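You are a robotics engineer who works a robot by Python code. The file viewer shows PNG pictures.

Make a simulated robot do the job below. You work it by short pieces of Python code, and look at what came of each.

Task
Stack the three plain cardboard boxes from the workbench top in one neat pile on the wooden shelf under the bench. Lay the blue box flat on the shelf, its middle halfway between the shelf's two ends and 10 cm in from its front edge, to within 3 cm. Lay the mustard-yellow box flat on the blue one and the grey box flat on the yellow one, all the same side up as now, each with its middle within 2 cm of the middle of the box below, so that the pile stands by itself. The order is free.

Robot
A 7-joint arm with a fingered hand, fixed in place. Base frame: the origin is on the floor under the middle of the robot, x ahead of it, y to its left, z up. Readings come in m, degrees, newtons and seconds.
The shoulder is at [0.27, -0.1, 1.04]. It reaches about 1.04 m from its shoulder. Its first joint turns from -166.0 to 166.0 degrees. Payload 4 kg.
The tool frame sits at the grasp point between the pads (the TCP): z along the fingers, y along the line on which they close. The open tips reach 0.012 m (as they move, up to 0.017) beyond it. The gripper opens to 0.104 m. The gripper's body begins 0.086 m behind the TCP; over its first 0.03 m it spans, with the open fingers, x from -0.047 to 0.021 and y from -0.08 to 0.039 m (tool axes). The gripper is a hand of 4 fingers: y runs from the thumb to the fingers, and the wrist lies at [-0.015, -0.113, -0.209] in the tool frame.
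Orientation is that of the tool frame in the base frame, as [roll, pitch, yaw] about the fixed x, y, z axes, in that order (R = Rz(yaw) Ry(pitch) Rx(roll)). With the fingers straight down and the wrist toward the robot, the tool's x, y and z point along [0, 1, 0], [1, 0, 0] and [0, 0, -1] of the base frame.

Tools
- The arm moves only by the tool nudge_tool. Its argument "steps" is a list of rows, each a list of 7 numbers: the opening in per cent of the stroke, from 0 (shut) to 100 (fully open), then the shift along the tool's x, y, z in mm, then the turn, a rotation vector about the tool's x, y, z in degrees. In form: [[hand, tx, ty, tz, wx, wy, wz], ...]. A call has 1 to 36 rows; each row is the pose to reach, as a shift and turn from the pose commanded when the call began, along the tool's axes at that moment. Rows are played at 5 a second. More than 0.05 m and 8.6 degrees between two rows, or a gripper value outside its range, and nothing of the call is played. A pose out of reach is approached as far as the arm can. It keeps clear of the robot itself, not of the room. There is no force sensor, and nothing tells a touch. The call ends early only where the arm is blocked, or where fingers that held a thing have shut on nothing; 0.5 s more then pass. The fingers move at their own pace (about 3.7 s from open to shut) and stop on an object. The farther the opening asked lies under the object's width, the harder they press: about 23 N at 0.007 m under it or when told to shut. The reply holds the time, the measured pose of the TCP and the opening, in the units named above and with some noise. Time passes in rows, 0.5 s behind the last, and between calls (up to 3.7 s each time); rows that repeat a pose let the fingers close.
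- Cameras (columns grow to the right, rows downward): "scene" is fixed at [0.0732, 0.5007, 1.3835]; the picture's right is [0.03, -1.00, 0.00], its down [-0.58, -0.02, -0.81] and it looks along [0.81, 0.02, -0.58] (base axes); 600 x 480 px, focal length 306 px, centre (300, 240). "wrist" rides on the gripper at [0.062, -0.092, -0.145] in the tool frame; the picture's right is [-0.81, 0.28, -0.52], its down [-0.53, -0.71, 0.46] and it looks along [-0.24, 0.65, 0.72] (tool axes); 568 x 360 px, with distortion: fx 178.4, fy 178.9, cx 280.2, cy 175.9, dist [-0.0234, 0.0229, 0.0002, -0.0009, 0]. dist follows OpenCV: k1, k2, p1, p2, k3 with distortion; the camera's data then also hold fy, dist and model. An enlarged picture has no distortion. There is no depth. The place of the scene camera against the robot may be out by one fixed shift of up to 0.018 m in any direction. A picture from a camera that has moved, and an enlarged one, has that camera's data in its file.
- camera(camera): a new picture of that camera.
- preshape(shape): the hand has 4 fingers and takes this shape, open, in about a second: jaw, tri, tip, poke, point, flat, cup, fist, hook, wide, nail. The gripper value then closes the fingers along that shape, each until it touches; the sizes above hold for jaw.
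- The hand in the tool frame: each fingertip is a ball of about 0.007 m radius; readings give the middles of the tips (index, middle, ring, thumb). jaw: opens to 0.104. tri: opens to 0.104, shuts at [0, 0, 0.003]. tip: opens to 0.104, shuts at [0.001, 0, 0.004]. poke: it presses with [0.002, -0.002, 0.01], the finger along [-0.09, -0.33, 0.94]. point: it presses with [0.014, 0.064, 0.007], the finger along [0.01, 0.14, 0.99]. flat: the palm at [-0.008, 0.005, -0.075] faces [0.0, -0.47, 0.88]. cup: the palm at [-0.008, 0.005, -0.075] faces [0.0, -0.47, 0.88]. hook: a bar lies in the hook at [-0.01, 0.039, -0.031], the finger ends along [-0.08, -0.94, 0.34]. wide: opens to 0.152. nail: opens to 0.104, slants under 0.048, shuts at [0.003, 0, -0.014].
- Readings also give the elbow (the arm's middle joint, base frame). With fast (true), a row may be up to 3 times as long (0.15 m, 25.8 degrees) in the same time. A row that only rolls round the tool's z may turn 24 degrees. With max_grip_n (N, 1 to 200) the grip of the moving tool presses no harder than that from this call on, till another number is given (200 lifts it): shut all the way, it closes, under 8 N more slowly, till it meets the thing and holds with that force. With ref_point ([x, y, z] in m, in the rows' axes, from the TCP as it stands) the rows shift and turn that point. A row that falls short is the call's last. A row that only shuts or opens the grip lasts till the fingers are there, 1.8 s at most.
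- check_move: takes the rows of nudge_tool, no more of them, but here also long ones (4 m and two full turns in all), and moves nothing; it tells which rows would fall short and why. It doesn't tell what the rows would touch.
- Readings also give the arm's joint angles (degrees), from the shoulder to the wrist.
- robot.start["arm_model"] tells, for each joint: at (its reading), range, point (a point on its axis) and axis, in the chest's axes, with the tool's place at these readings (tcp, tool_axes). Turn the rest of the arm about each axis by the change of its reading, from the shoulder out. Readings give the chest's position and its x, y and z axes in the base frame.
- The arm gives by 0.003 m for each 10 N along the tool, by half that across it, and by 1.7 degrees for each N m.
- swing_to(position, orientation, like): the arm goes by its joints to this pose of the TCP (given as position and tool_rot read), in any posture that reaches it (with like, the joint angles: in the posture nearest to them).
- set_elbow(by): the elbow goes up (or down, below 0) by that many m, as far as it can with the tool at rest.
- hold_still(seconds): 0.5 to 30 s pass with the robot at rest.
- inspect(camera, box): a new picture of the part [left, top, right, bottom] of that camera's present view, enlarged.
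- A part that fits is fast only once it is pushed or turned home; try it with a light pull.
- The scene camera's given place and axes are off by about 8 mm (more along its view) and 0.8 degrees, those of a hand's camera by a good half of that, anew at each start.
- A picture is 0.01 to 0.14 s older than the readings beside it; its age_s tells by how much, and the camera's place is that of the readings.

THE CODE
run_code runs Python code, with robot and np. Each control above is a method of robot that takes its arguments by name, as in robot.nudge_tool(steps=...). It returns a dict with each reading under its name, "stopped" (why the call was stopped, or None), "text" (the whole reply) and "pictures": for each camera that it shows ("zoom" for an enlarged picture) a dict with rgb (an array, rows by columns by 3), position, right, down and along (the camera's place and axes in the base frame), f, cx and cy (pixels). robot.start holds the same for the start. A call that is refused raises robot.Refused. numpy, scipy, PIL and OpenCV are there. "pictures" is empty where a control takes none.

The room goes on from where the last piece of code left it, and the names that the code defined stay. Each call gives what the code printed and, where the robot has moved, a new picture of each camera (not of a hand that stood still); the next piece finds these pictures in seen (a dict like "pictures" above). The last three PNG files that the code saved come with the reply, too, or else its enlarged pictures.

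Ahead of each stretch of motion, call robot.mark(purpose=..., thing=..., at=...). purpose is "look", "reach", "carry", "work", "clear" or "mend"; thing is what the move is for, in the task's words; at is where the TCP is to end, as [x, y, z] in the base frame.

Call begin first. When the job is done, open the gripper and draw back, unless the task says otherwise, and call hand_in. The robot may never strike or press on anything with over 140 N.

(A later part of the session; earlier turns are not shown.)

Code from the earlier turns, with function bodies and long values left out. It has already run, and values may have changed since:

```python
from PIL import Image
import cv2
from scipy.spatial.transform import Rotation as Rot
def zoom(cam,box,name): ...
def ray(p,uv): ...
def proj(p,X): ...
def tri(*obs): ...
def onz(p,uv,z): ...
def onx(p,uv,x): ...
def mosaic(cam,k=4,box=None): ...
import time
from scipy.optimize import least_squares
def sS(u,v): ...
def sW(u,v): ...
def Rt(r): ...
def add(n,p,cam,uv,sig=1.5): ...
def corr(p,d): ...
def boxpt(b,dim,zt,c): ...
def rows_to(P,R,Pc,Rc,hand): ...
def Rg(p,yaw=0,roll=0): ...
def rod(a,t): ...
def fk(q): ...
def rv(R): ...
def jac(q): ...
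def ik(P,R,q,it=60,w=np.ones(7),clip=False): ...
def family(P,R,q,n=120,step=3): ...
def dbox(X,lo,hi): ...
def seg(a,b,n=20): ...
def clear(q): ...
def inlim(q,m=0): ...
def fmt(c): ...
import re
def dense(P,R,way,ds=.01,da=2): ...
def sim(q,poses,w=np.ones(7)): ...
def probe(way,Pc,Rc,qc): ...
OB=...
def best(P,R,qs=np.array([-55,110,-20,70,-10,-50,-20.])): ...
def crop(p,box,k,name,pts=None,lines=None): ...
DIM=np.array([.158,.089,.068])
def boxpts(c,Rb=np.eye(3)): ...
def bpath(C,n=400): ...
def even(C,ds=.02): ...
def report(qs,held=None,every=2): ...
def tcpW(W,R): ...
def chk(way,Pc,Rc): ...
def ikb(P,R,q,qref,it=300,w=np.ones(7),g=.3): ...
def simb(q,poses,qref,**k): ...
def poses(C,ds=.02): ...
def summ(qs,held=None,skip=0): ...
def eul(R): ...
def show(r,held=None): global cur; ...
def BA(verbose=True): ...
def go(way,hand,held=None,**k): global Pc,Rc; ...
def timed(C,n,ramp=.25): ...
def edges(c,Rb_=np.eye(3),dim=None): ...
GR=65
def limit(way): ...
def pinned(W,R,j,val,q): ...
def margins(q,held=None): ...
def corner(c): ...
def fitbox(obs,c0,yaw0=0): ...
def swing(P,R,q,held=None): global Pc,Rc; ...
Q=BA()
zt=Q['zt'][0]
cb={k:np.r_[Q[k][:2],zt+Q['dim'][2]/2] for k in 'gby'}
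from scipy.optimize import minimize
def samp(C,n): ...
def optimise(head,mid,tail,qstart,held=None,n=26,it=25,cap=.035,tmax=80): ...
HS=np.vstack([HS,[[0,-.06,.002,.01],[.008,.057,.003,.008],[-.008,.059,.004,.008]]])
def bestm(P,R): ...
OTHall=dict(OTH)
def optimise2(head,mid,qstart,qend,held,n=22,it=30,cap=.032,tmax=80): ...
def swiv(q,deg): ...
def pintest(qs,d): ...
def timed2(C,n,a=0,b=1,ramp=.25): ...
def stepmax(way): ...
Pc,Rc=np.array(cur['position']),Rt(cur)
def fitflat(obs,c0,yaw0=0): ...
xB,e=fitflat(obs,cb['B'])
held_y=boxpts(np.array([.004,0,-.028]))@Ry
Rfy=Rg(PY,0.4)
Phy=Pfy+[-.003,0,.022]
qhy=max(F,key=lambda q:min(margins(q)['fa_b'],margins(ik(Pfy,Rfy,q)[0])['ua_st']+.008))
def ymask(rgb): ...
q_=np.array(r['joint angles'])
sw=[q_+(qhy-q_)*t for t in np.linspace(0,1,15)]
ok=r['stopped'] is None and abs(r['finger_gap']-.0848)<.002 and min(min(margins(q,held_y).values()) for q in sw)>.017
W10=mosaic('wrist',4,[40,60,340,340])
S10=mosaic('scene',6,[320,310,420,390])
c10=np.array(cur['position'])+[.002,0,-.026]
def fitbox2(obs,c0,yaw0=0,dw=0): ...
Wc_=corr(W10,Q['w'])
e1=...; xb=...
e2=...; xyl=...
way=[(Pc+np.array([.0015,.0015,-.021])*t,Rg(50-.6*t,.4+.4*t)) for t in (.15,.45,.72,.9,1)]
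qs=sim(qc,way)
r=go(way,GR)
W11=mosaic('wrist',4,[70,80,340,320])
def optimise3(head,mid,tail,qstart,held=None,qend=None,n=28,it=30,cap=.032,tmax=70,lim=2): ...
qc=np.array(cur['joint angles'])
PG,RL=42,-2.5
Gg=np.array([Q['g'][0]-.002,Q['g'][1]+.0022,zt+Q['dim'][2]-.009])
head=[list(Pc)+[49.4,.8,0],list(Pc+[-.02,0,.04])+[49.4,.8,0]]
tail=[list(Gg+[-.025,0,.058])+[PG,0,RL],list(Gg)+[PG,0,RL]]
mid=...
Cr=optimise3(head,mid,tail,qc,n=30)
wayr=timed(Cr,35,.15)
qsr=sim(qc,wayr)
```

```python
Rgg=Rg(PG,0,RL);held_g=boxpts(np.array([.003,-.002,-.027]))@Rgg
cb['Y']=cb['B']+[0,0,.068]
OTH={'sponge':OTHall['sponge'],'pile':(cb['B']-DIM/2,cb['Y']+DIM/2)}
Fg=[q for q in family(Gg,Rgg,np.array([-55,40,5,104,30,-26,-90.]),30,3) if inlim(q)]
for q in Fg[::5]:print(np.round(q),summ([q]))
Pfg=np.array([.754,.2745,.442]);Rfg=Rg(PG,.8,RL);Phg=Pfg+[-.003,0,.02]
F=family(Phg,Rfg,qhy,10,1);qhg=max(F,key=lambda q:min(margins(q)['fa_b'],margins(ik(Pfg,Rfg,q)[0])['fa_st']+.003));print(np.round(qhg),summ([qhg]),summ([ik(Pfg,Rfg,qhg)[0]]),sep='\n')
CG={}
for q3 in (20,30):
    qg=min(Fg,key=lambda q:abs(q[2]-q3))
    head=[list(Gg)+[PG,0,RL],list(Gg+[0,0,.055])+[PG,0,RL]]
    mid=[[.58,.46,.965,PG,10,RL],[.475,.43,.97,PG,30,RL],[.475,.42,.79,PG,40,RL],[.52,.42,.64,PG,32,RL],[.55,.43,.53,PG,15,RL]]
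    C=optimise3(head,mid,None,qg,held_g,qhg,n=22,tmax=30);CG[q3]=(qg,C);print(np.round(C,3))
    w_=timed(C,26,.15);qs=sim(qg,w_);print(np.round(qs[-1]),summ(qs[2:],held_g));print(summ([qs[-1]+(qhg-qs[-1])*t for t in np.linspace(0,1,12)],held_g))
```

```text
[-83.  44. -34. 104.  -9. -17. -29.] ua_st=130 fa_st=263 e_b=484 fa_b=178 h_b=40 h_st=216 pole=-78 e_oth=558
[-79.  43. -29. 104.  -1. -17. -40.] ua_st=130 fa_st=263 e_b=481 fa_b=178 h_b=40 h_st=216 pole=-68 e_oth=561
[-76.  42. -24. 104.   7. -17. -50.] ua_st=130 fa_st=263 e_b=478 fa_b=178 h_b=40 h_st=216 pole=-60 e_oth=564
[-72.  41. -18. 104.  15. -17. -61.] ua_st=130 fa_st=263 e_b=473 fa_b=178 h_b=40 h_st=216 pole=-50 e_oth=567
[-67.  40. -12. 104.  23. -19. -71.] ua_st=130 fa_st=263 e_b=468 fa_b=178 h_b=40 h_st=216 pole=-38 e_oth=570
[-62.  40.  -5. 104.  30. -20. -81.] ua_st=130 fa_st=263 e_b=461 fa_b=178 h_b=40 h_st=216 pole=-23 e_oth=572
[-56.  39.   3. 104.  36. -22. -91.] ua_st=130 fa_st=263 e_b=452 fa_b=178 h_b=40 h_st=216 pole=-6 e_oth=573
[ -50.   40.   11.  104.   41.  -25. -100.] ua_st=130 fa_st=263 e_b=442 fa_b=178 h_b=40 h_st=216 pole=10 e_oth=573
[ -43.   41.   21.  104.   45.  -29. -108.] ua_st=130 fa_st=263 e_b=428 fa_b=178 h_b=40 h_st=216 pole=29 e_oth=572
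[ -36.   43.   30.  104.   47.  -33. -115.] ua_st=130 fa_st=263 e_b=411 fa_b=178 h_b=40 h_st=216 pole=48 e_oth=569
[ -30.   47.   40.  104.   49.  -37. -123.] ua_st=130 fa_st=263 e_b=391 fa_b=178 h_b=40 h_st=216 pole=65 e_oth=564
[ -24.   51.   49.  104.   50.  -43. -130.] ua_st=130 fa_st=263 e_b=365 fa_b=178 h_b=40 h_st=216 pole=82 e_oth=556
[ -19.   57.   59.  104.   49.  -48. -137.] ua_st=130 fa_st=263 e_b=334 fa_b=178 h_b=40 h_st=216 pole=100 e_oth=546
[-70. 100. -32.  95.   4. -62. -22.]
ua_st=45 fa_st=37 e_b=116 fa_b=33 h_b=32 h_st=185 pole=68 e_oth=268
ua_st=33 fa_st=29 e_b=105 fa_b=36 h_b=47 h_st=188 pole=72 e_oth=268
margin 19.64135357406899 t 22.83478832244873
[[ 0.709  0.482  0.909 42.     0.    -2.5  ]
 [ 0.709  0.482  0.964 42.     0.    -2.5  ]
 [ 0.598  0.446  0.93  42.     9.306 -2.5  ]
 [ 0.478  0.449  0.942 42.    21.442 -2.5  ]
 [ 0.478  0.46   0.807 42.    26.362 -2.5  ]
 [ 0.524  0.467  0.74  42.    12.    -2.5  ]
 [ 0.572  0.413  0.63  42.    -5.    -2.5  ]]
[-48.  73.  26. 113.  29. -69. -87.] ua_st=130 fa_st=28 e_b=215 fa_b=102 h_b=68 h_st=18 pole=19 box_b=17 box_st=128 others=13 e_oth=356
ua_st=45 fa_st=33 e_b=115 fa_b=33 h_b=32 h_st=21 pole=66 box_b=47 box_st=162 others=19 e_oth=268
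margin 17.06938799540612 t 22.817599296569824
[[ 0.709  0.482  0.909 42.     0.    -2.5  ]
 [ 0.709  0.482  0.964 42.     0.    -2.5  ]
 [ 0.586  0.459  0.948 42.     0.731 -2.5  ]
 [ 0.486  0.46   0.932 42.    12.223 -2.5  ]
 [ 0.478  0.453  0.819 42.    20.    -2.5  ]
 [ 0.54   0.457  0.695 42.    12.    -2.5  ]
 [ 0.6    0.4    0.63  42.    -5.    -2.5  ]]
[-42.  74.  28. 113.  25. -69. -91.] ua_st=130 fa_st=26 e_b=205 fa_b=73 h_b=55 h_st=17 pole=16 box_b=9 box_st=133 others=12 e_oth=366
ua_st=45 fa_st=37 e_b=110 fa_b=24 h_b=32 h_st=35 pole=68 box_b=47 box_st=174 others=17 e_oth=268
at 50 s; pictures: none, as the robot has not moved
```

```python
lead=[(tcpW((.56,.25,.7),Rc),Rc),(tcpW((.62,.2,1.05),Rc),Rc)]
def thresh(q):
    qa=swiv(q,25);L=[];
    for i in range(30):
        L.append(qa);qa=swiv(qa,-2)
    way=[]
    for a in L:
        a=a.copy();a[4:]=[0,-55,-172];way.append(fk(a)[:2])
    t=chk(lead+way,Pc,Rc);m=re.search(r'\(row (\d+): (.{20})',t)
    if not m:return None,t
    k=int(m[1])-1-len(lead)
    return (swiv(L[k],1) if k>0 else None),m[2]
qg,C=CG[20];qs=sim(qg,timed(C,26,.05));TH=[]
t0=time.time()
for q in [qg]+list(qs[1::2])+[np.array([-48,51,-5,138,-30,-48,-18.]),np.array([-46,41,-4,140,-39,-40,-14.]),np.array([-48,24,-16,139,-22,-41,-45.]),np.array([-57,70,-8,126,-4,-58,-25.])]:
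    try:a,why=thresh(q)
    except robot.Refused as e:print(e);continue
    if a is not None:TH.append(a);print(np.round(fk(q)[0],3),round(q[2]),'->',np.round(a[:4]),why,summ([a]))
    else:print(np.round(fk(q)[0],3),why)
print(time.time()-t0)
```

```text
[0.709 0.482 0.909] 21 -> [-65.  40.  -9. 104.] the arm would meet t ua_st=130 fa_st=263 e_b=465 fa_b=178 h_b=40 h_st=216 pole=-32 e_oth=570
[0.701 0.479 0.941] every row is in reach
[0.66  0.466 0.949] every row is in reach
[0.616 0.454 0.938] every row is in reach
[0.569 0.448 0.934] every row is in reach
[0.523 0.448 0.936] every row is in reach
[0.485 0.451 0.913] 35 -> [-67.  27.   7. 129.] the arm would meet t ua_st=130 fa_st=174 e_b=530 fa_b=262 h_b=100 h_st=91 pole=-26 e_oth=654
[0.478 0.455 0.867] 35 -> [-68.  34.   7. 130.] the arm would meet t ua_st=130 fa_st=130 e_b=500 fa_b=232 h_b=86 h_st=49 pole=-47 e_oth=609
[0.483 0.459 0.821] 34 -> [-63.  41.  11. 128.] the arm would meet t ua_st=130 fa_st=87 e_b=453 fa_b=201 h_b=80 h_st=20 pole=-34 e_oth=553
[0.499 0.463 0.777] 31 -> [-65.  47.   9. 124.] the arm would meet t ua_st=130 fa_st=53 e_b=416 fa_b=177 h_b=74 h_st=29 pole=-38 e_oth=506
[0.522 0.458 0.737] 29 -> [-67.  53.   7. 121.] the arm would meet t ua_st=130 fa_st=34 e_b=382 fa_b=160 h_b=84 h_st=25 pole=-35 e_oth=465
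[0.542 0.444 0.697] 28 -> [-71.  59.   1. 118.] the arm would meet t ua_st=130 fa_st=28 e_b=358 fa_b=151 h_b=74 h_st=18 pole=-33 e_oth=432
[0.56  0.427 0.658] every row is in reach
[0.572 0.413 0.63 ] every row is in reach
[0.54  0.243 0.69 ] -5 -> [-71.  57. -29. 138.] the arm would meet t ua_st=130 fa_st=109 e_b=380 fa_b=56 h_b=30 h_st=47 pole=-30 e_oth=446
[0.539 0.243 0.747] -4 -> [-66.  45. -26. 140.] the arm would meet t ua_st=130 fa_st=141 e_b=444 fa_b=90 h_b=25 h_st=59 pole=-30 e_oth=524
[0.708 0.211 0.911] every row is in reach
[0.59  0.258 0.578] -8 -> [-87.  82. -36. 126.] the arm would meet t ua_st=130 fa_st=30 e_b=290 fa_b=61 h_b=46 h_st=55 pole=-12 e_oth=359
7.252688646316528
at 50 s; pictures: scene, wrist
```

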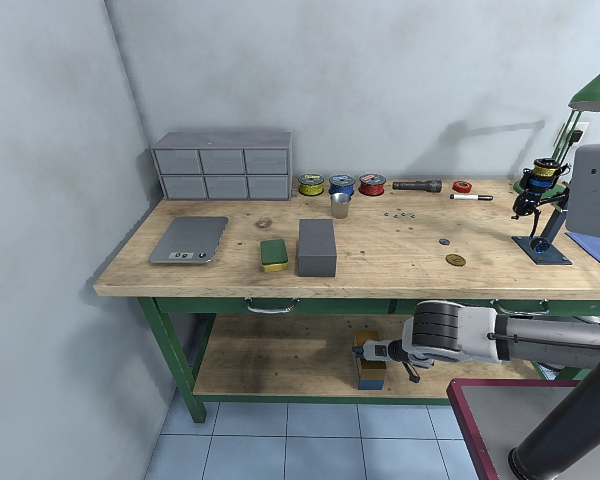

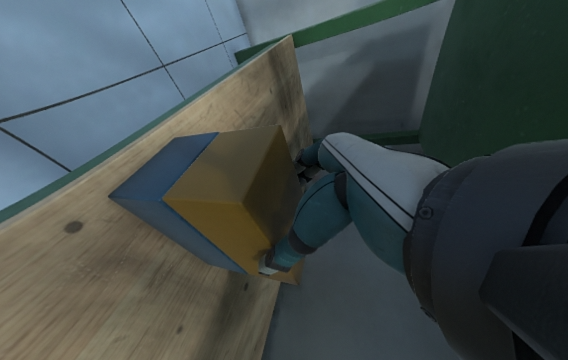

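```python
HEAD=([.17,.1,1.19],[.33,.295,1.295])
Phg=Pfg+[-.003,0,.022];qhg=ik(Phg,Rfg,qhg)[0]
for q3 in (12,):
    qg=min(Fg,key=lambda q:abs(q[2]-q3))
    head=[list(Gg)+[PG,0,RL],list(Gg+[0,0,.055])+[PG,0,RL]]
    mid=[[.59,.47,.955,PG,5,RL],[.47,.47,.965,PG,18,RL],[.47,.48,.80,PG,22,RL],[.51,.48,.70,PG,12,RL],[.56,.45,.60,PG,0,RL]]
    C=optimise3(head,mid,None,qg,held_g,qhg,n=24,tmax=40,cap=.028);CG[q3]=(qg,C);print(np.round(C,3))
    w_=timed(C,26,.15);qs=sim(qg,w_);print(np.round(qg),np.round(qs[-1]),summ([qg]),summ(qs[3:],held_g),sep='\n');report([qs[-1]+(qhg-qs[-1])*t for t in np.linspace(0,1,9)],held_g,1)
# way to the grey box: same corridor backwards
Pr=Pc+[-.022,0,.04];qr=sim(qc,[(Pc+(Pr-Pc)*t,Rc) for t in (.3,.6,1)])[-1]
OB['gbox']=(cb['g']-DIM/2,cb['g']+DIM/2-[.11,0,0]);OB['pile']=OTH['pile']
head=[list(Gg)+[PG,0,RL],list(Gg+[-.025,0,.062])+[PG,0,RL]]
mid=[[.56,.46,.97,52,3,-2],[.525,.43,.82,62,8,-1],[.54,.41,.68,62,5,0],[.585,.39,.57,56,0,0]]
Cr=optimise3(head,mid,None,qg,None,qr,n=20,tmax=40,cap=.03);print(np.round(Cr,3))
w_=timed(Cr,22,.15);qs=sim(qg,w_);report(qs,None,2);print();report([qs[-1]+(qr-qs[-1])*t for t in np.linspace(0,1,9)],None,1)
OB.pop('gbox');OB.pop('pile');
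```

```text
margin 28.000000000000004 t 24.310779333114624
[[ 0.709  0.482  0.909 42.     0.    -2.5  ]
 [ 0.709  0.482  0.964 42.     0.    -2.5  ]
 [ 0.595  0.401  0.933 42.    13.989 -2.5  ]
 [ 0.469  0.447  0.951 42.    26.56  -2.5  ]
 [ 0.471  0.483  0.795 42.    30.723 -2.5  ]
 [ 0.526  0.472  0.719 42.    21.869 -2.5  ]
 [ 0.536  0.465  0.7   42.    14.378 -2.5  ]]
[ -50.   40.   11.  104.   41.  -25. -100.]
[-50.  62.  24. 117.  17. -57. -89.]
ua_st=130 fa_st=263 e_b=442 fa_b=178 h_b=40 h_st=216 pole=28 e_oth=573
ua_st=130 fa_st=37 e_b=295 fa_b=131 h_b=72 h_st=27 pole=27 box_b=26 box_st=124 others=25 e_oth=411
[0.536 0.465 0.7  ] [-50  62  24 117  17 -57 -89] E [0.511 0.21  1.205] ua_st=130 fa_st=37 e_b=295 fa_b=131 h_b=85 h_st=28 pole=49 box_b=28 box_st=169 others=147 e_oth=411
[0.563 0.439 0.647] [-53  67  17 114  15 -57 -81] E [0.509 0.228 1.171] ua_st=130 fa_st=43 e_b=264 fa_b=103 h_b=77 h_st=34 pole=58 box_b=33 box_st=167 others=203 e_oth=381
[0.59  0.41  0.599] [-55  72  10 112  14 -58 -72] E [0.503 0.243 1.136] ua_st=130 fa_st=60 e_b=233 fa_b=80 h_b=79 h_st=45 pole=69 box_b=81 box_st=170 others=163 e_oth=351
[0.618 0.379 0.559] [-58  76   3 109  12 -59 -64] E [0.496 0.256 1.101] ua_st=130 fa_st=79 e_b=205 fa_b=63 h_b=69 h_st=62 pole=82 box_b=121 box_st=180 others=115 e_oth=324
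[0.646 0.349 0.526] [-60  81  -4 106  10 -59 -56] E [0.486 0.266 1.067] ua_st=130 fa_st=93 e_b=179 fa_b=51 h_b=69 h_st=85 pole=96 box_b=151 box_st=199 others=81 e_oth=303
[0.674 0.322 0.501] [-63  86 -11 103   9 -60 -47] E [0.475 0.274 1.033] ua_st=127 fa_st=86 e_b=156 fa_b=42 h_b=62 h_st=109 pole=94 box_b=176 box_st=223 others=56 e_oth=286
[0.702 0.3   0.482] [-65  90 -18 101   7 -61 -39] E [0.462 0.278 0.999] ua_st=105 fa_st=80 e_b=137 fa_b=35 h_b=54 h_st=134 pole=85 box_b=194 box_st=251 others=39 e_oth=277
[0.728 0.284 0.471] [-68  95 -25  98   6 -61 -31] E [0.447 0.281 0.967] ua_st=78 fa_st=63 e_b=124 fa_b=34 h_b=42 h_st=159 pole=77 box_b=206 box_st=278 others=28 e_oth=270
[0.751 0.274 0.464] [-70 100 -33  95   4 -62 -22] E [0.432 0.28  0.935] ua_st=46 fa_st=38 e_b=117 fa_b=32 h_b=30 h_st=185 pole=68 box_b=213 box_st=303 others=21 e_oth=268
margin 29.999999999999567 t 21.33932065963745
[[ 0.709  0.482  0.909 42.     0.    -2.5  ]
 [ 0.684  0.482  0.971 42.     0.    -2.5  ]
 [ 0.655  0.409  0.99  45.111 19.975 -2.   ]
 [ 0.529  0.43   0.853 44.55   6.301 -1.   ]
 [ 0.583  0.429  0.745 42.    -1.132  0.   ]
 [ 0.598  0.419  0.67  36.    -6.529  0.   ]]
[0.707 0.482 0.914] [ -50   39   11  104   41  -25 -100] E [0.456 0.135 1.342] ua_st=130 fa_st=265 e_b=445 fa_b=137 h_b=17 h_st=217 pole=27 e_oth=577
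[0.694 0.478 0.944] [ -52   35   10  105   44  -22 -102] E [0.438 0.121 1.363] ua_st=130 fa_st=279 e_b=470 fa_b=170 h_b=12 h_st=221 pole=23 e_oth=606
[0.672 0.451 0.979] [-43  29  18 112  32 -18 -97] E [0.436 0.069 1.393] ua_st=130 fa_st=295 e_b=499 fa_b=219 h_b=42 h_st=224 pole=48 e_oth=661
[0.64  0.42  0.969] [-29  27  32 120  16 -19 -90] E [0.458 0.026 1.401] ua_st=130 fa_st=279 e_b=499 fa_b=240 h_b=34 h_st=201 pole=83 e_oth=690
[0.604 0.418 0.934] [-34  29  31 125  20 -27 -90] E [0.457 0.048 1.393] ua_st=130 fa_st=229 e_b=491 fa_b=225 h_b=30 h_st=149 pole=70 e_oth=667
[0.571 0.423 0.896] [-41  33  29 127  27 -37 -90] E [0.457 0.085 1.374] ua_st=130 fa_st=177 e_b=473 fa_b=211 h_b=38 h_st=97 pole=50 e_oth=626
[0.55  0.428 0.851] [-46  40  28 127  31 -47 -89] E [0.465 0.128 1.342] ua_st=130 fa_st=124 e_b=439 fa_b=196 h_b=30 h_st=53 pole=35 e_oth=571
[0.555 0.43  0.801] [-48  48  26 125  31 -54 -87] E [0.482 0.163 1.299] ua_st=130 fa_st=79 e_b=393 fa_b=169 h_b=30 h_st=41 pole=29 e_oth=512
[0.575 0.428 0.755] [-49  55  24 121  30 -60 -86] E [0.5   0.188 1.254] ua_st=130 fa_st=49 e_b=345 fa_b=140 h_b=35 h_st=40 pole=34 e_oth=462
[0.59  0.423 0.707] [-51  62  21 117  30 -66 -85] E [0.508 0.213 1.204] ua_st=130 fa_st=39 e_b=294 fa_b=124 h_b=36 h_st=29 pole=47 e_oth=410
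[0.597 0.419 0.675] [-52  67  20 114  31 -70 -84] E [0.508 0.229 1.168] ua_st=130 fa_st=39 e_b=260 fa_b=115 h_b=35 h_st=30 pole=59 e_oth=376
[0.598 0.419 0.67 ] [-53  68  20 113  31 -71 -84] E [0.508 0.232 1.162] ua_st=130 fa_st=39 e_b=255 fa_b=114 h_b=35 h_st=30 pole=61 e_oth=371

[0.598 0.419 0.67 ] [-53  68  20 113  31 -71 -84] E [0.508 0.232 1.162] ua_st=130 fa_st=39 e_b=255 fa_b=114 h_b=35 h_st=30 pole=61 e_oth=371
[0.618 0.404 0.625] [-54  73  13 110  27 -69 -76] E [0.505 0.244 1.129] ua_st=130 fa_st=53 e_b=225 fa_b=89 h_b=42 h_st=37 pole=73 e_oth=346
[0.637 0.386 0.583] [-56  77   7 107  23 -68 -67] E [0.501 0.254 1.096] ua_st=130 fa_st=71 e_b=196 fa_b=70 h_b=40 h_st=50 pole=86 e_oth=321
[0.656 0.367 0.545] [-58  81   1 104  19 -67 -59] E [0.495 0.261 1.063] ua_st=130 fa_st=87 e_b=170 fa_b=56 h_b=56 h_st=69 pole=99 e_oth=301
[0.674 0.347 0.511] [-60  86  -6 101  15 -66 -50] E [0.487 0.267 1.03 ] ua_st=125 fa_st=86 e_b=146 fa_b=39 h_b=72 h_st=92 pole=102 e_oth=285
[0.69  0.327 0.481] [-62  90 -12  99  11 -65 -42] E [0.477 0.27  0.998] ua_st=106 fa_st=85 e_b=125 fa_b=32 h_b=72 h_st=116 pole=96 e_oth=275
[0.706 0.308 0.456] [-64  95 -18  96   8 -64 -33] E [0.467 0.271 0.966] ua_st=83 fa_st=73 e_b=108 fa_b=30 h_b=59 h_st=139 pole=90 e_oth=271
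[0.72  0.29  0.433] [-66  99 -25  93   4 -62 -25] E [0.456 0.269 0.936] ua_st=57 fa_st=51 e_b=97 fa_b=29 h_b=39 h_st=163 pole=84 e_oth=267
[0.732 0.275 0.415] [-68 104 -31  90   0 -61 -16] E [0.444 0.266 0.906] ua_st=30 fa_st=29 e_b=93 fa_b=36 h_b=21 h_st=186 pole=79 e_oth=269
at 50 s; pictures: none, as the robot has not moved
```

```python
OB['gbox']=(cb['g']-DIM/2,cb['g']+DIM/2-[.13,0,0]);OB['pile']=OTH['pile']
Cr=np.array([[.585,.405,.61,46,2,0],[.555,.41,.74,48,6,0],[.525,.415,.87,50,10,-1],[.6,.45,1.0,46,6,-2],list(Gg+[-.022,0,.062])+[PG,0,RL],list(Gg)+[PG,0,RL]])
Pm,Rm=Cr[0,:3],Rg(*Cr[0,3:])
wayr=timed(Cr,21,.22);qm=sim(qg,wayr[::-1]+[(Pm,Rm)])[-1];qsr=sim(qm,wayr)
report(qsr,None,1);print();report([qr+(qm-qr)*t for t in np.linspace(0,1,9)],None,1)
OB.pop('gbox');OB.pop('pile')
for P,R in wayr[-8:]:
    X=P+HS[:,:3]@R.T;print(np.round(P,4),np.round(eul(R),1),np.round((dbox(X,cb['g']-DIM/2,cb['g']+DIM/2)-HS[:,3])*1e3))
pintest([qr+(qm-qr)*t for t in (.5,.75,1)]+list(qsr),10)
```

```text
[0.584 0.405 0.615] [-48  72  18 114  15 -63 -77] E [0.541 0.214 1.137] ua_st=130 fa_st=50 e_b=224 fa_b=77 h_b=80 h_st=34 pole=84 e_oth=361
[0.581 0.406 0.627] [-48  70  19 116  15 -62 -77] E [0.539 0.212 1.149] ua_st=130 fa_st=45 e_b=236 fa_b=82 h_b=78 h_st=33 pole=79 e_oth=372
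[0.577 0.406 0.646] [-47  67  19 118  16 -61 -77] E [0.536 0.207 1.168] ua_st=130 fa_st=40 e_b=255 fa_b=90 h_b=73 h_st=31 pole=71 e_oth=388
[0.571 0.407 0.672] [-47  64  20 120  16 -60 -78] E [0.53  0.2   1.194] ua_st=130 fa_st=37 e_b=281 fa_b=101 h_b=66 h_st=27 pole=62 e_oth=411
[0.563 0.409 0.703] [-47  59  21 123  18 -58 -78] E [0.522 0.19  1.225] ua_st=130 fa_st=34 e_b=313 fa_b=115 h_b=54 h_st=24 pole=51 e_oth=441
[0.556 0.41  0.735] [-47  54  22 125  19 -55 -79] E [0.511 0.177 1.256] ua_st=130 fa_st=42 e_b=345 fa_b=127 h_b=52 h_st=28 pole=42 e_oth=471
[0.549 0.411 0.767] [-47  50  24 127  21 -52 -80] E [0.498 0.162 1.287] ua_st=130 fa_st=61 e_b=378 fa_b=144 h_b=50 h_st=24 pole=37 e_oth=504
[0.541 0.412 0.799] [-46  45  25 128  22 -48 -80] E [0.483 0.145 1.316] ua_st=130 fa_st=87 e_b=410 fa_b=164 h_b=39 h_st=21 pole=36 e_oth=538
[0.536 0.414 0.832] [-46  40  25 129  25 -43 -82] E [0.465 0.127 1.343] ua_st=130 fa_st=116 e_b=440 fa_b=187 h_b=42 h_st=37 pole=35 e_oth=573
[0.537 0.418 0.864] [-46  35  25 129  27 -38 -83] E [0.447 0.109 1.366] ua_st=130 fa_st=148 e_b=468 fa_b=209 h_b=42 h_st=65 pole=34 e_oth=606
[0.545 0.423 0.896] [-47  31  24 127  30 -33 -86] E [0.43  0.092 1.384] ua_st=130 fa_st=180 e_b=490 fa_b=229 h_b=53 h_st=97 pole=32 e_oth=635
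[0.557 0.43  0.925] [-48  28  23 125  34 -29 -89] E [0.415 0.08  1.398] ua_st=130 fa_st=211 e_b=508 fa_b=247 h_b=67 h_st=128 pole=32 e_oth=657
[0.574 0.438 0.952] [-49  25  20 122  39 -24 -93] E [0.402 0.072 1.406] ua_st=130 fa_st=240 e_b=521 fa_b=252 h_b=59 h_st=158 pole=33 e_oth=673
[0.595 0.447 0.976] [-52  24  16 118  44 -21 -99] E [0.393 0.071 1.409] ua_st=130 fa_st=267 e_b=527 fa_b=254 h_b=58 h_st=187 pole=31 e_oth=680
[0.623 0.458 0.988] [ -54   25   11  114   49  -19 -104] E [0.393 0.08  1.406] ua_st=130 fa_st=286 e_b=524 fa_b=246 h_b=54 h_st=209 pole=25 e_oth=673
[0.653 0.469 0.982] [ -55   29    9  110   50  -19 -106] E [0.403 0.097 1.393] ua_st=130 fa_st=291 e_b=509 fa_b=223 h_b=45 h_st=221 pole=17 e_oth=652
[0.678 0.477 0.964] [ -54   32    9  107   49  -21 -105] E [0.42  0.113 1.376] ua_st=130 fa_st=287 e_b=488 fa_b=194 h_b=30 h_st=223 pole=16 e_oth=625
[0.694 0.48  0.943] [ -52   36   10  105   46  -23 -103] E [0.437 0.124 1.361] ua_st=130 fa_st=278 e_b=469 fa_b=168 h_b=27 h_st=222 pole=21 e_oth=603
[0.703 0.482 0.926] [ -51   38   11  104   43  -24 -101] E [0.45 0.13 1.35] ua_st=130 fa_st=271 e_b=454 fa_b=149 h_b=31 h_st=219 pole=26 e_oth=587
[0.707 0.482 0.914] [ -50   39   12  104   42  -25 -100] E [0.458 0.134 1.342] ua_st=130 fa_st=265 e_b=445 fa_b=137 h_b=19 h_st=217 pole=28 e_oth=577
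[0.709 0.482 0.909] [ -50   40   12  104   41  -25 -100] E [0.461 0.135 1.339] ua_st=130 fa_st=263 e_b=441 fa_b=132 h_b=14 h_st=216 pole=29 e_oth=573

[0.732 0.275 0.415] [-68 104 -31  90   0 -61 -16] E [0.444 0.266 0.906] ua_st=30 fa_st=29 e_b=93 fa_b=36 h_b=21 h_st=186 pole=79 e_oth=269
[0.717 0.279 0.424] [-65 100 -25  93   2 -62 -24] E [0.459 0.266 0.932] ua_st=56 fa_st=51 e_b=92 fa_b=27 h_b=31 h_st=165 pole=87 e_oth=268
[0.699 0.288 0.436] [-63  96 -19  96   3 -62 -31] E [0.474 0.265 0.959] ua_st=80 fa_st=75 e_b=97 fa_b=23 h_b=43 h_st=144 pole=96 e_oth=270
[0.68  0.301 0.453] [-60  92 -13  99   5 -62 -39] E [0.489 0.262 0.986] ua_st=101 fa_st=92 e_b=109 fa_b=22 h_b=60 h_st=123 pole=104 e_oth=273
[0.66  0.319 0.474] [-58  88  -6 102   7 -62 -47] E [0.502 0.257 1.015] ua_st=118 fa_st=99 e_b=126 fa_b=22 h_b=81 h_st=102 pole=112 e_oth=277
[0.641 0.339 0.5  ] [-55  84   0 105   9 -62 -54] E [0.514 0.249 1.043] ua_st=130 fa_st=102 e_b=146 fa_b=31 h_b=85 h_st=83 pole=112 e_oth=288
[0.622 0.361 0.532] [-53  80   6 108  11 -63 -62] E [0.525 0.24  1.073] ua_st=130 fa_st=92 e_b=168 fa_b=45 h_b=78 h_st=65 pole=103 e_oth=306
[0.603 0.384 0.569] [-50  76  12 111  13 -63 -69] E [0.534 0.229 1.102] ua_st=130 fa_st=73 e_b=192 fa_b=57 h_b=70 h_st=48 pole=94 e_oth=329
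[0.585 0.405 0.61 ] [-48  72  18 114  15 -63 -77] E [0.542 0.215 1.132] ua_st=130 fa_st=52 e_b=218 fa_b=74 h_b=79 h_st=35 pole=86 e_oth=357
[0.595  0.4469 0.9755] [-177.4   43.6 -172.1] [244. 202. 165. 211. 122. 126. 120.  80.  70.  59.  60.]
[0.6228 0.4581 0.988 ] [-177.    45.  -173.5] [236. 195. 160. 193. 119. 127. 113.  79.  69.  54.  62.]
[0.6527 0.4692 0.982 ] [-176.7   46.4 -175.2] [213. 174. 141. 164. 102. 115.  95.  70.  60.  46.  56.]
[0.6779 0.4769 0.9637] [-176.4   47.3 -176.4] [184. 146. 115. 132.  79.  95.  70.  53.  40.  28.  40.]
[0.6937 0.4804 0.9428] [-176.3   47.8 -177. ] [158. 120.  91. 106.  57.  74.  48.  34.  20.  11.  21.]
[0.7027 0.4816 0.9256] [-176.3   47.9 -177.2] [139. 101.  72.  90.  39.  57.  31.  19.   6.   6.  10.]
[0.7074 0.4818 0.9142] [-176.3   47.9 -177.2] [127.  89.  60.  80.  28.  46.  20.  11.   3.   6.   9.]
[0.7092 0.4819 0.9094] [-176.3   47.9 -177.2] [122.  84.  55.  77.  23.  41.  15.   9.   3.   6.   9.]
10 slope -0.45 min [-3 34] would fall short: row 8 (row 8: the arm would meet the robot's body; short by 0.038 m and 2.0 degrees; another posture of the arm reaches the last pos (22, 34)
at 50 s; pictures: scene, wrist
```

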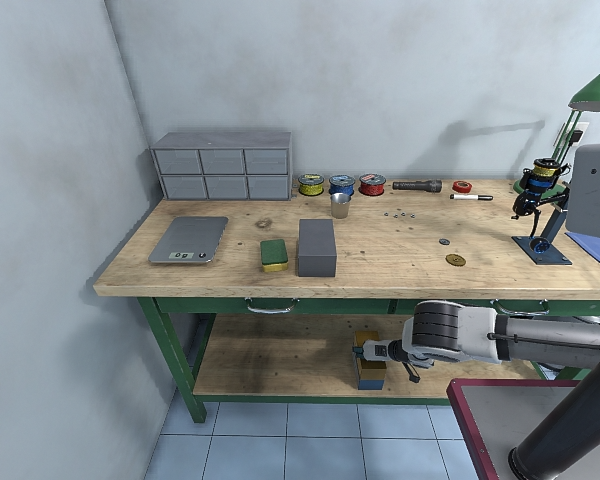

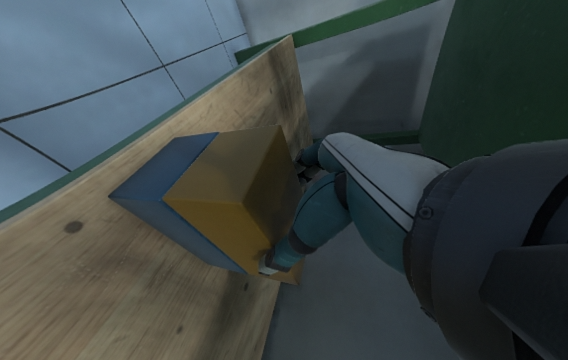

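```python
Cr[:3,1]+=[.008,.014,.014];Cr[3,2]=.995
qg=min(Fg,key=lambda q:abs(q[2]-13))
Pm,Rm=Cr[0,:3].copy(),Rg(*Cr[0,3:])
wayr=timed(Cr,21,.25);qm=sim(qg,wayr[::-1]+[(Pm,Rm)])[-1];qsr=sim(qm,wayr)
Pr=Pc+[-.028,0,.042];way=[(Pc+(Pr-Pc)*t,Rc) for t in (.1,.35,.65,.9,1)];qr=sim(qc,way)[-1]
sw=[qr+(qm-qr)*t for t in np.linspace(0,1,15)];print(summ(qsr),summ(sw),sep='\n')
assert min(min(margins(q).values()) for q in sw)>.02
robot.mark(purpose='clear',thing='mustard-yellow box',at=list(map(float,Pr)))
r=go([(Pc,Rc)]+way,100);assert np.abs(np.array(r['joint angles'])-qr).max()<2 and r['finger_gap']>.098
robot.mark(purpose='reach',thing='grey box',at=list(map(float,Gg)))
d=swing(Pm,Rm,qm);assert d<2
qsr=sim(np.array(cur['joint angles']),wayr);t=chk(wayr,Pc,Rc);print(t,summ(qsr));assert t.startswith('every')
r=go(wayr,100);print('min-norm',np.round(qsr[-1],1))
W8=mosaic('wrist',4,[130,60,360,320]);S8=mosaic('scene',6,[270,200,370,280]);S12=mosaic('scene',6,[320,318,420,398])
crop(corr(W8,Q['w']),[0,0,920,1040],1,'w8',lines=edges(cb['g']))
crop(corr(S8,Q['s']),[0,0,600,480],2,'s8',lines=edges(cb['g']))
crop(corr(S12,Q['s']),[0,0,600,480],2,'s12')
print([np.round(np.array(cur['position'])+Rt(cur)@t-cb['g']-[0,0,.034],4) for t in cur['fingertips']])
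```

```text
ua_st=130 fa_st=38 e_b=220 fa_b=76 h_b=40 h_st=28 pole=20 e_oth=360
ua_st=30 fa_st=27 e_b=95 fa_b=25 h_b=62 h_st=38 pole=76 e_oth=268
clock: 52.6
position: [0.7261, 0.2743, 0.4156]
tool_rot: [179.8, 40.4, -179.2]
finger_gap: 0.1039
shape: tri
fingertips: [[0.0094, 0.0586, 0.0021], [-0.0088, 0.0588, 0.0041], [-0.0246, -0.0072, -0.056], [0.0001, -0.0596, 0.0026]]
joint angles: [-67.7, 103.0, -30.4, 90.9, -0.4, -62.1, -16.5]
elbow: [0.4391, 0.2665, 0.9127]
joints allow a turn about the tool's z of: [330.0, -70.0]
chest position: [0.2712, 0.0012, 1.0386]
chest axes: [[1.0, 0.0, -0.0016], [0.0, 1.0, -0.0005], [0.0016, 0.0005, 1.0]]
model err [ 0.0016 -0.0004  0.0023] E [0.4438 0.267  0.9104] ua_st=33 fa_st=31 e_b=95 fa_b=35 h_b=60 h_st=182 pole=78 e_oth=269
measured-commanded [-0.     -0.0003 -0.0009] [0.1493 0.2021 0.1299]
clock: 54.7
position: [0.584, 0.4124, 0.6107]
tool_rot: [179.9, 44.0, -178.3]
finger_gap: 0.1039
shape: tri
fingertips: [[0.0094, 0.0586, 0.0021], [-0.0088, 0.0588, 0.0041], [-0.0246, -0.0072, -0.056], [0.0001, -0.0596, 0.0026]]
joint angles: [-46.1, 72.9, 20.7, 112.9, 15.5, -63.0, -79.9]
elbow: [0.5496, 0.21, 1.1285]
chest position: [0.2712, 0.0013, 1.0386]
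chest axes: [[1.0, 0.0, -0.0017], [0.0, 1.0, -0.0006], [0.0017, 0.0006, 1.0]]
model err [ 0.0014 -0.      0.0014] E [0.5497 0.2093 1.1283] ua_st=130 fa_st=53 e_b=213 fa_b=72 h_b=79 h_st=37 pole=90 e_oth=358
measured-commanded [-0.001  -0.0006  0.0007] joint diff 1.37
every row is in reach ua_st=130 fa_st=38 e_b=216 fa_b=73 h_b=40 h_st=28 pole=24 e_oth=360
clock: 59.2
position: [0.708, 0.4822, 0.9093]
tool_rot: [-176.0, 47.6, -177.1]
finger_gap: 0.1039
shape: tri
fingertips: [[0.0094, 0.0586, 0.0021], [-0.0088, 0.0588, 0.0041], [-0.0246, -0.0072, -0.056], [-0.0008, -0.0606, 0.0004]]
joint angles: [-48.0, 39.9, 14.1, 103.5, 43.1, -25.6, -103.1]
elbow: [0.4647, 0.1316, 1.3397]
joints allow a turn about the tool's z of: [330.0, -20.0]
chest position: [0.2711, 0.0011, 1.0386]
chest axes: [[1.0, 0.0, -0.0015], [0.0, 1.0, -0.0004], [0.0015, 0.0004, 1.0]]
model err [ 0.001  -0.0006  0.0031] E [0.4659 0.1303 1.3398] ua_st=130 fa_st=266 e_b=440 fa_b=181 h_b=43 h_st=218 pole=34 e_oth=575
measured-commanded [-0.0012  0.0003 -0.0001] [-0.1959  0.3302 -0.071 ]
min-norm [ -46.9   40.4   15.6  103.6   42.6  -26.6 -103.4]
[array([-0.0079,  0.0607, -0.0202]), array([ 0.0059,  0.0614, -0.0081]), array([-0.028 , -0.002 ,  0.0471]), array([-0.0024, -0.058 , -0.0059])]
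at 59 s; pictures: scene, wrist, w8.png, s8.png, s12.png
```

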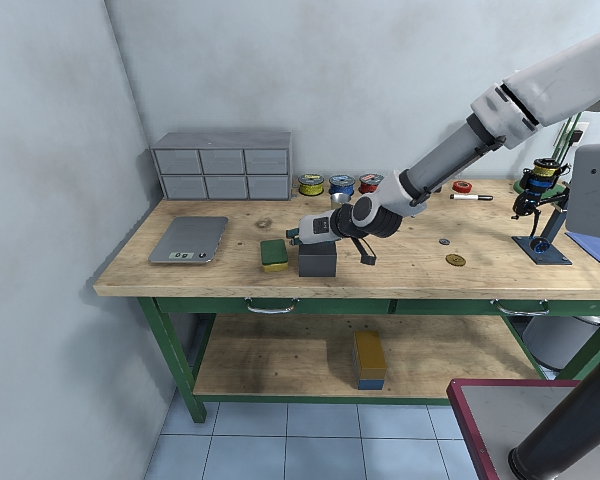

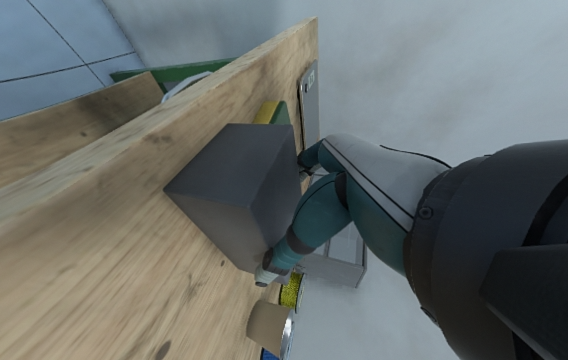

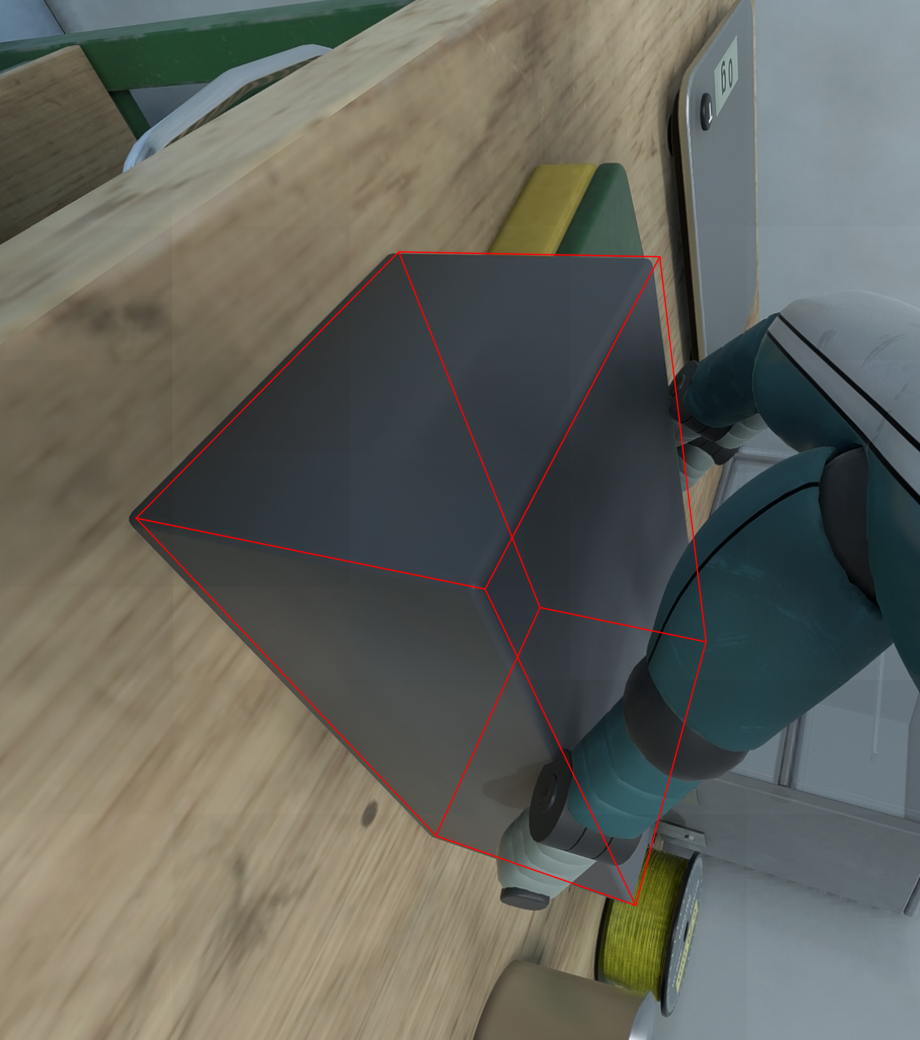

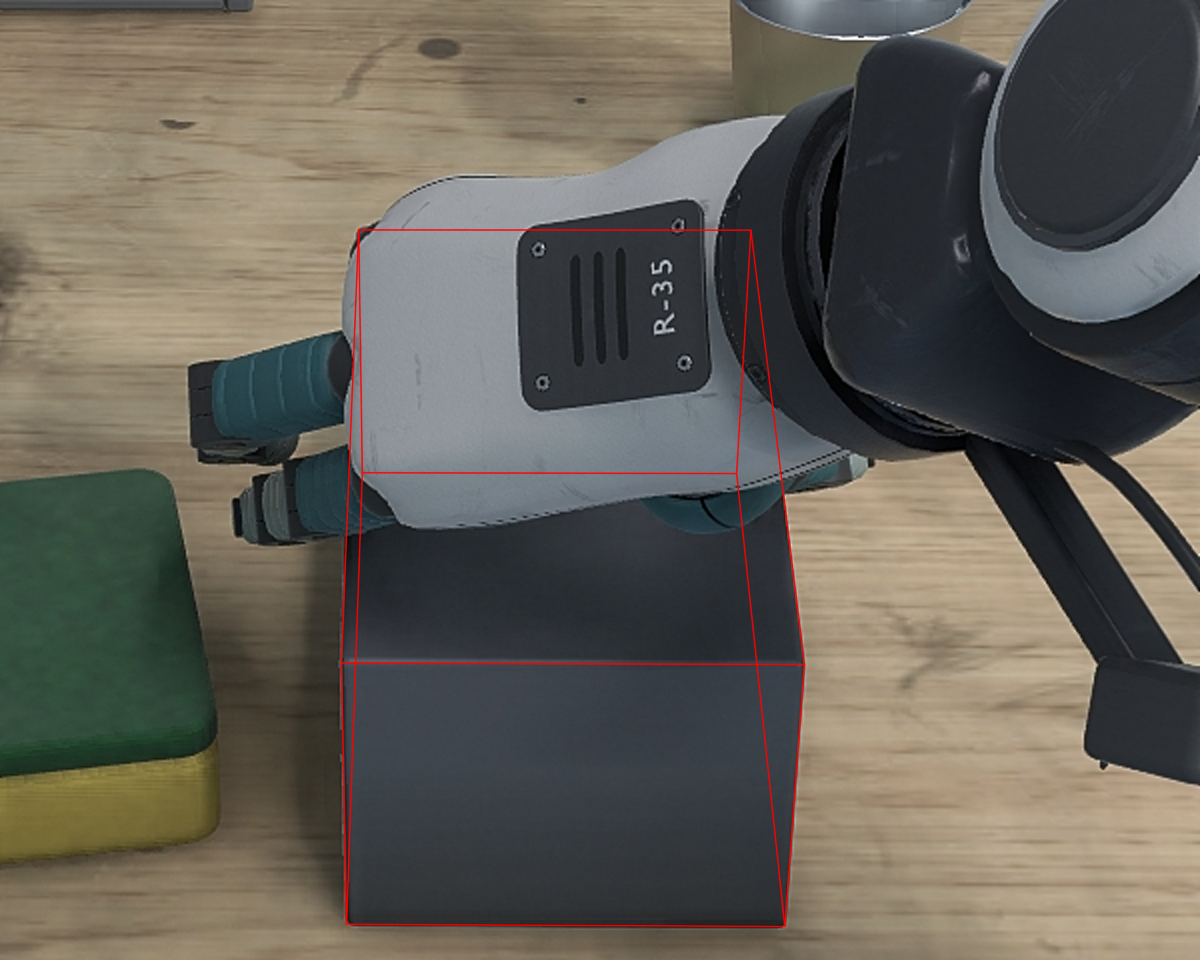

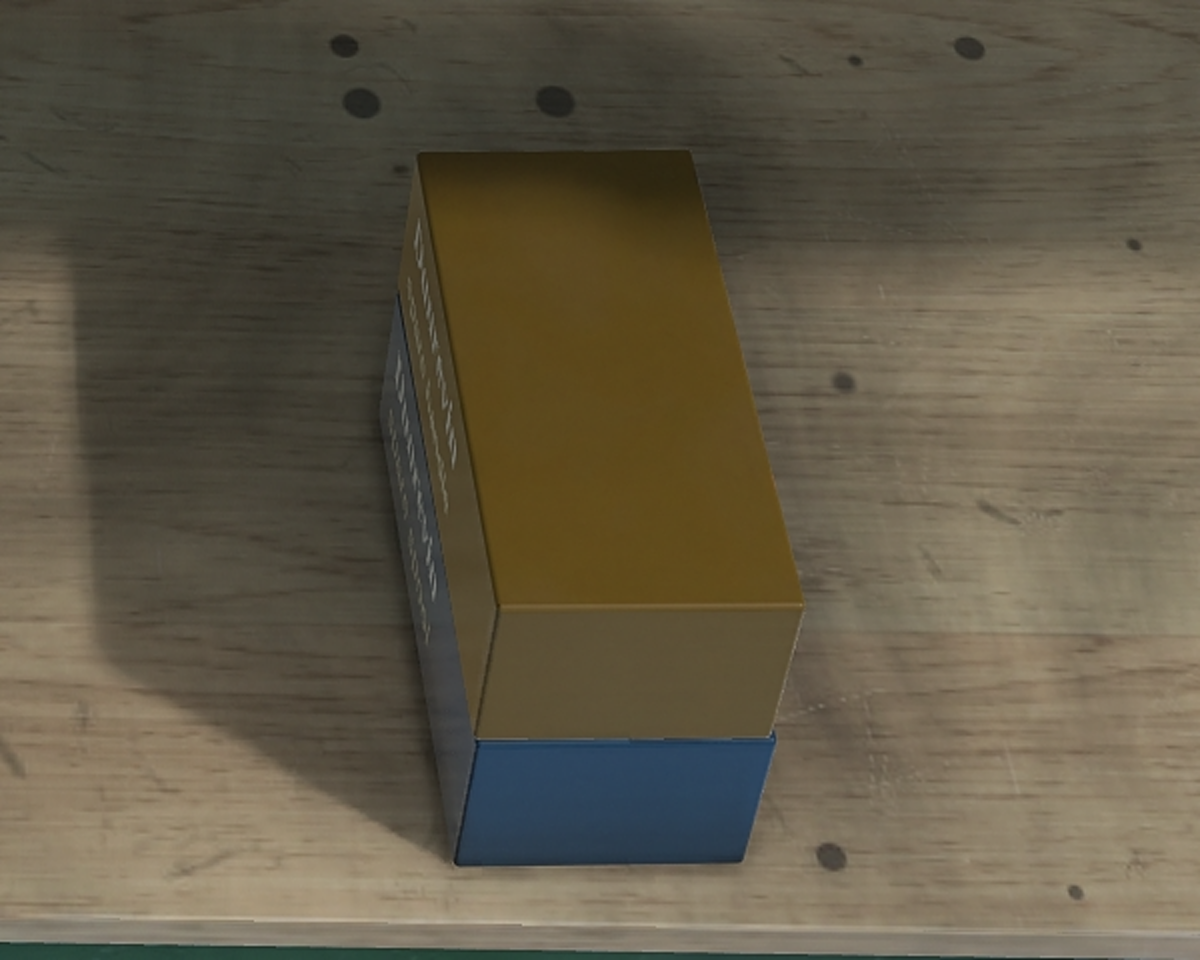

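```python
Pg=Pc+[.0005,0,-.0012]
r=go([(Pg,Rc)]*7,[98]+[GR]*6);gg=dict(r)
if 0.081<r['finger_gap']<0.0865:
    robot.mark(purpose='carry',thing='grey box',at=list(map(float,Pfg)))
    r=go([(Pg+d,Rc) for d in np.array([[0,0,.002],[0,0,.008],[0,0,.017],[-.002,-.001,.026],[-.004,-.002,.031]])],GR,held_g)
W9=mosaic('wrist',4,[130,60,360,320]);S9=mosaic('scene',6,[270,200,370,280])
c9=cb['g']+np.array(cur['position'])-gg['position']
crop(corr(W9,Q['w']),[0,0,920,1040],1,'w9',lines=edges(c9))
crop(corr(S9,Q['s']),[0,0,600,480],2,'s9',lines=edges(c9))
```

```text
clock: 61.1
position: [0.7106, 0.4816, 0.9093]
tool_rot: [-176.0, 47.7, -177.2]
finger_gap: 0.091
shape: tri
fingertips: [[0.0082, 0.0546, 0.0035], [-0.0098, 0.0487, 0.0035], [-0.025, -0.0061, -0.0608], [-0.0024, -0.0548, 0.0037]]
joint angles: [-48.0, 40.0, 14.0, 103.4, 43.2, -25.5, -103.1]
elbow: [0.4647, 0.1316, 1.3397]
joints allow a turn about the tool's z of: [330.0, -20.0]
chest position: [0.2713, 0.0005, 1.0387]
chest axes: [[1.0, 0.0, -0.0014], [0.0, 1.0, -0.0002], [0.0014, 0.0002, 1.0]]
model err [-0.0007 -0.0003  0.0021] E [0.4663 0.1307 1.3393] ua_st=130 fa_st=266 e_b=439 fa_b=181 h_b=42 h_st=218 pole=34 e_oth=575
measured-commanded [ 0.0009 -0.0003  0.0011] [-0.1905  0.2305 -0.1711]
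at 61 s; pictures: scene, wrist, w9.png, s9.png
```

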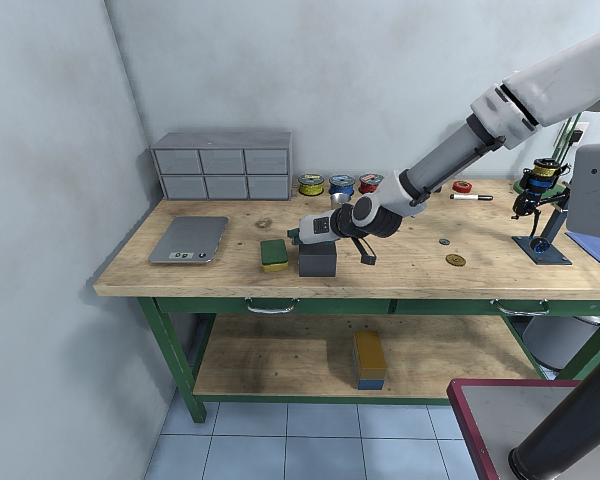

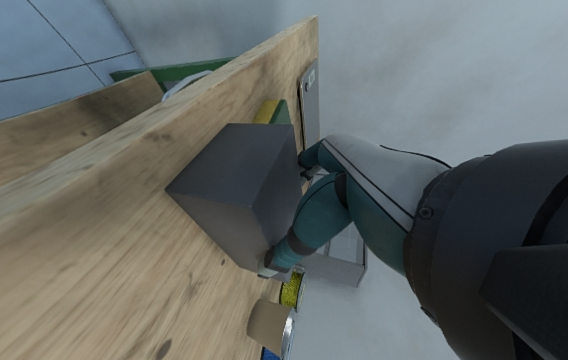

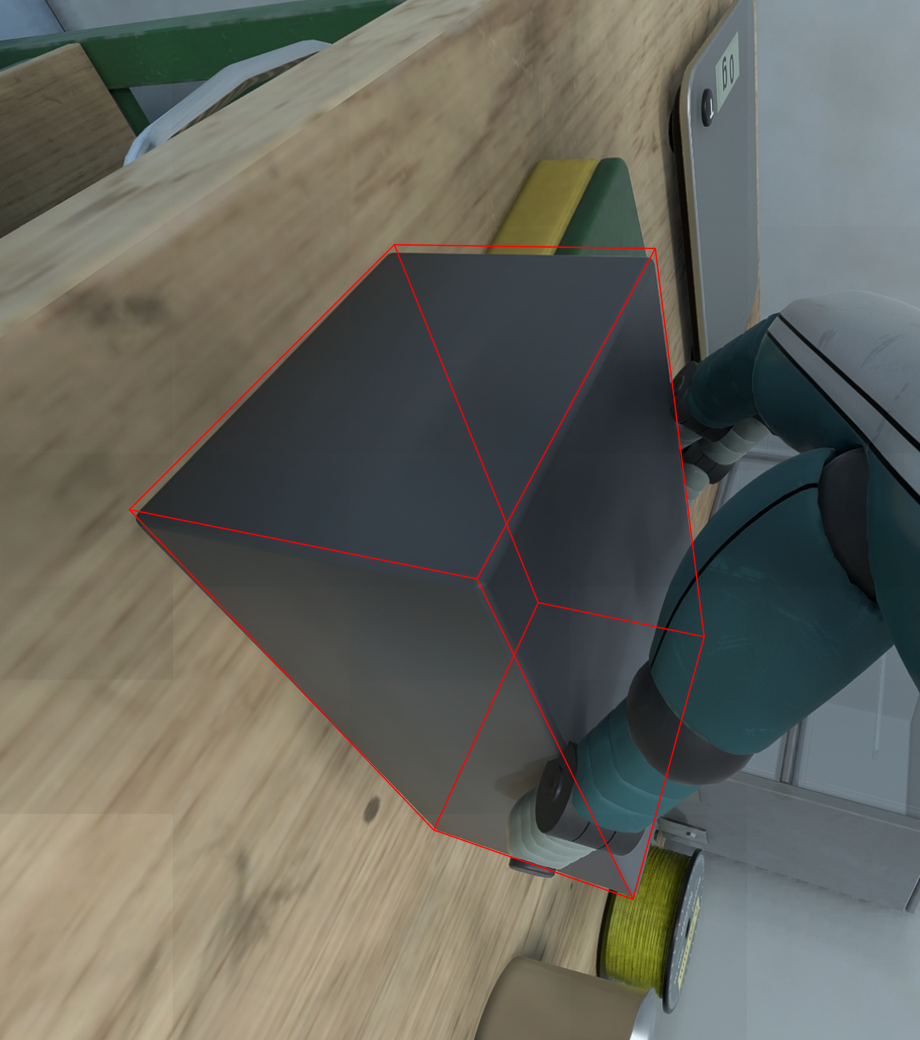

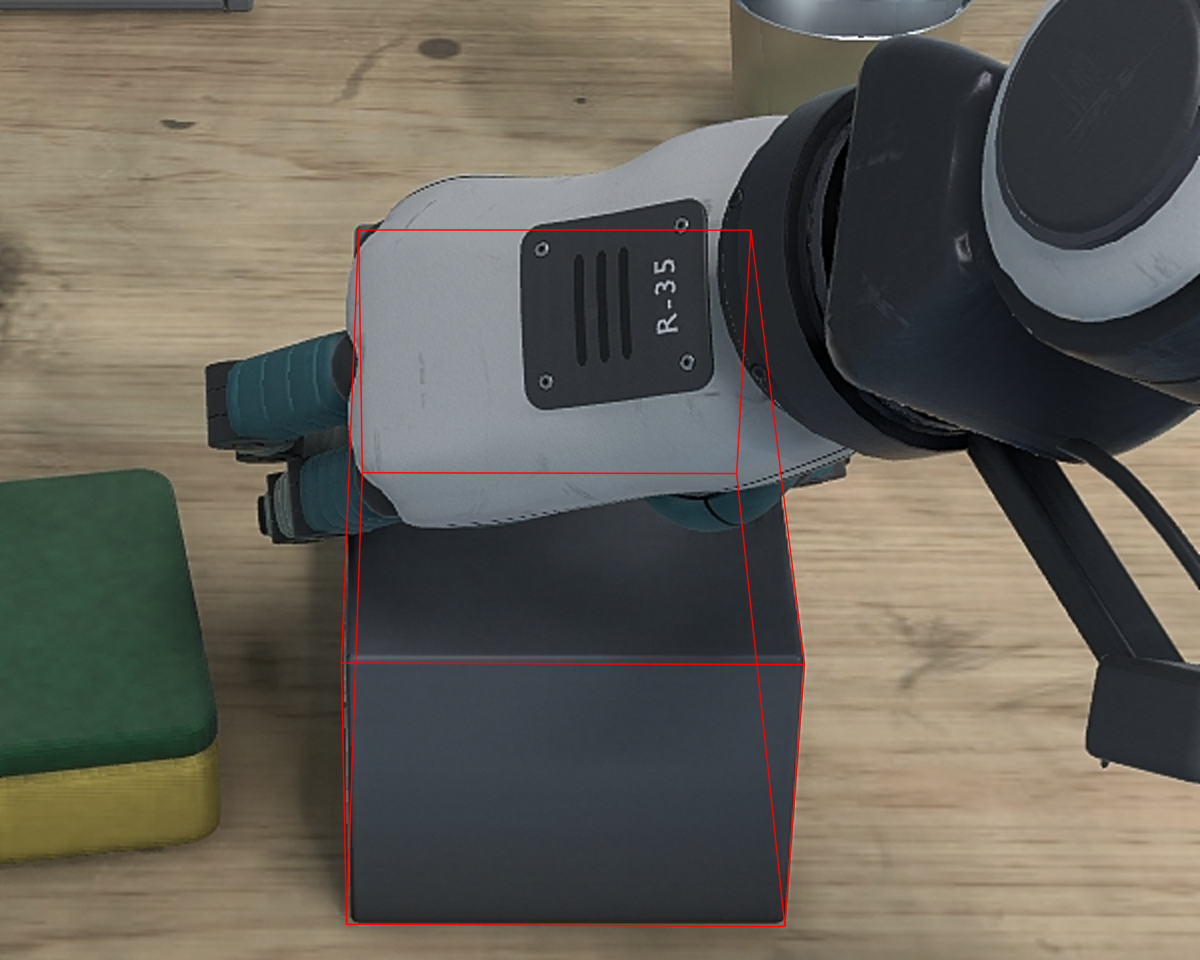

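```python
r=robot.hold_still(seconds=0.5);show(r)
print([np.round(np.array(cur['position'])+Rt(cur)@t-cb['g']-[0,0,.034],4) for t in cur['fingertips']])
W9=mosaic('wrist',6,[235,140,330,290])
im=(255*(W9['rgb']/255.)**.6).astype(np.uint8);Image.fromarray(cv2.resize(im,None,fx=1.5,fy=1.5)).save('w9.png')
```

```text
clock: 61.6
position: [0.7092, 0.4822, 0.9117]
tool_rot: [-175.8, 47.5, -177.2]
finger_gap: 0.0945
shape: tri
fingertips: [[0.0082, 0.0568, 0.0048], [-0.0094, 0.0481, 0.0052], [-0.025, -0.005, -0.0617], [-0.0031, -0.0569, 0.0027]]
joint angles: [-48.3, 39.9, 13.7, 103.3, 43.9, -25.4, -103.5]
elbow: [0.46, 0.1345, 1.3392]
chest position: [0.2712, 0.0006, 1.0388]
chest axes: [[1.0, 0.0, -0.0013], [0.0, 1.0, -0.0002], [0.0013, 0.0002, 1.0]]
model err [ 0.0007 -0.0009  0.0007] E [0.4649 0.1312 1.3398] ua_st=130 fa_st=267 e_b=440 fa_b=182 h_b=43 h_st=219 pole=33 e_oth=575
[array([-0.0037,  0.0588, -0.0188]), array([ 0.0085,  0.0507, -0.0056]), array([-0.0307,  0.0007,  0.0536]), array([ 0.0018, -0.0543, -0.0034])]
at 62 s; pictures: scene, wrist, w9.png
```

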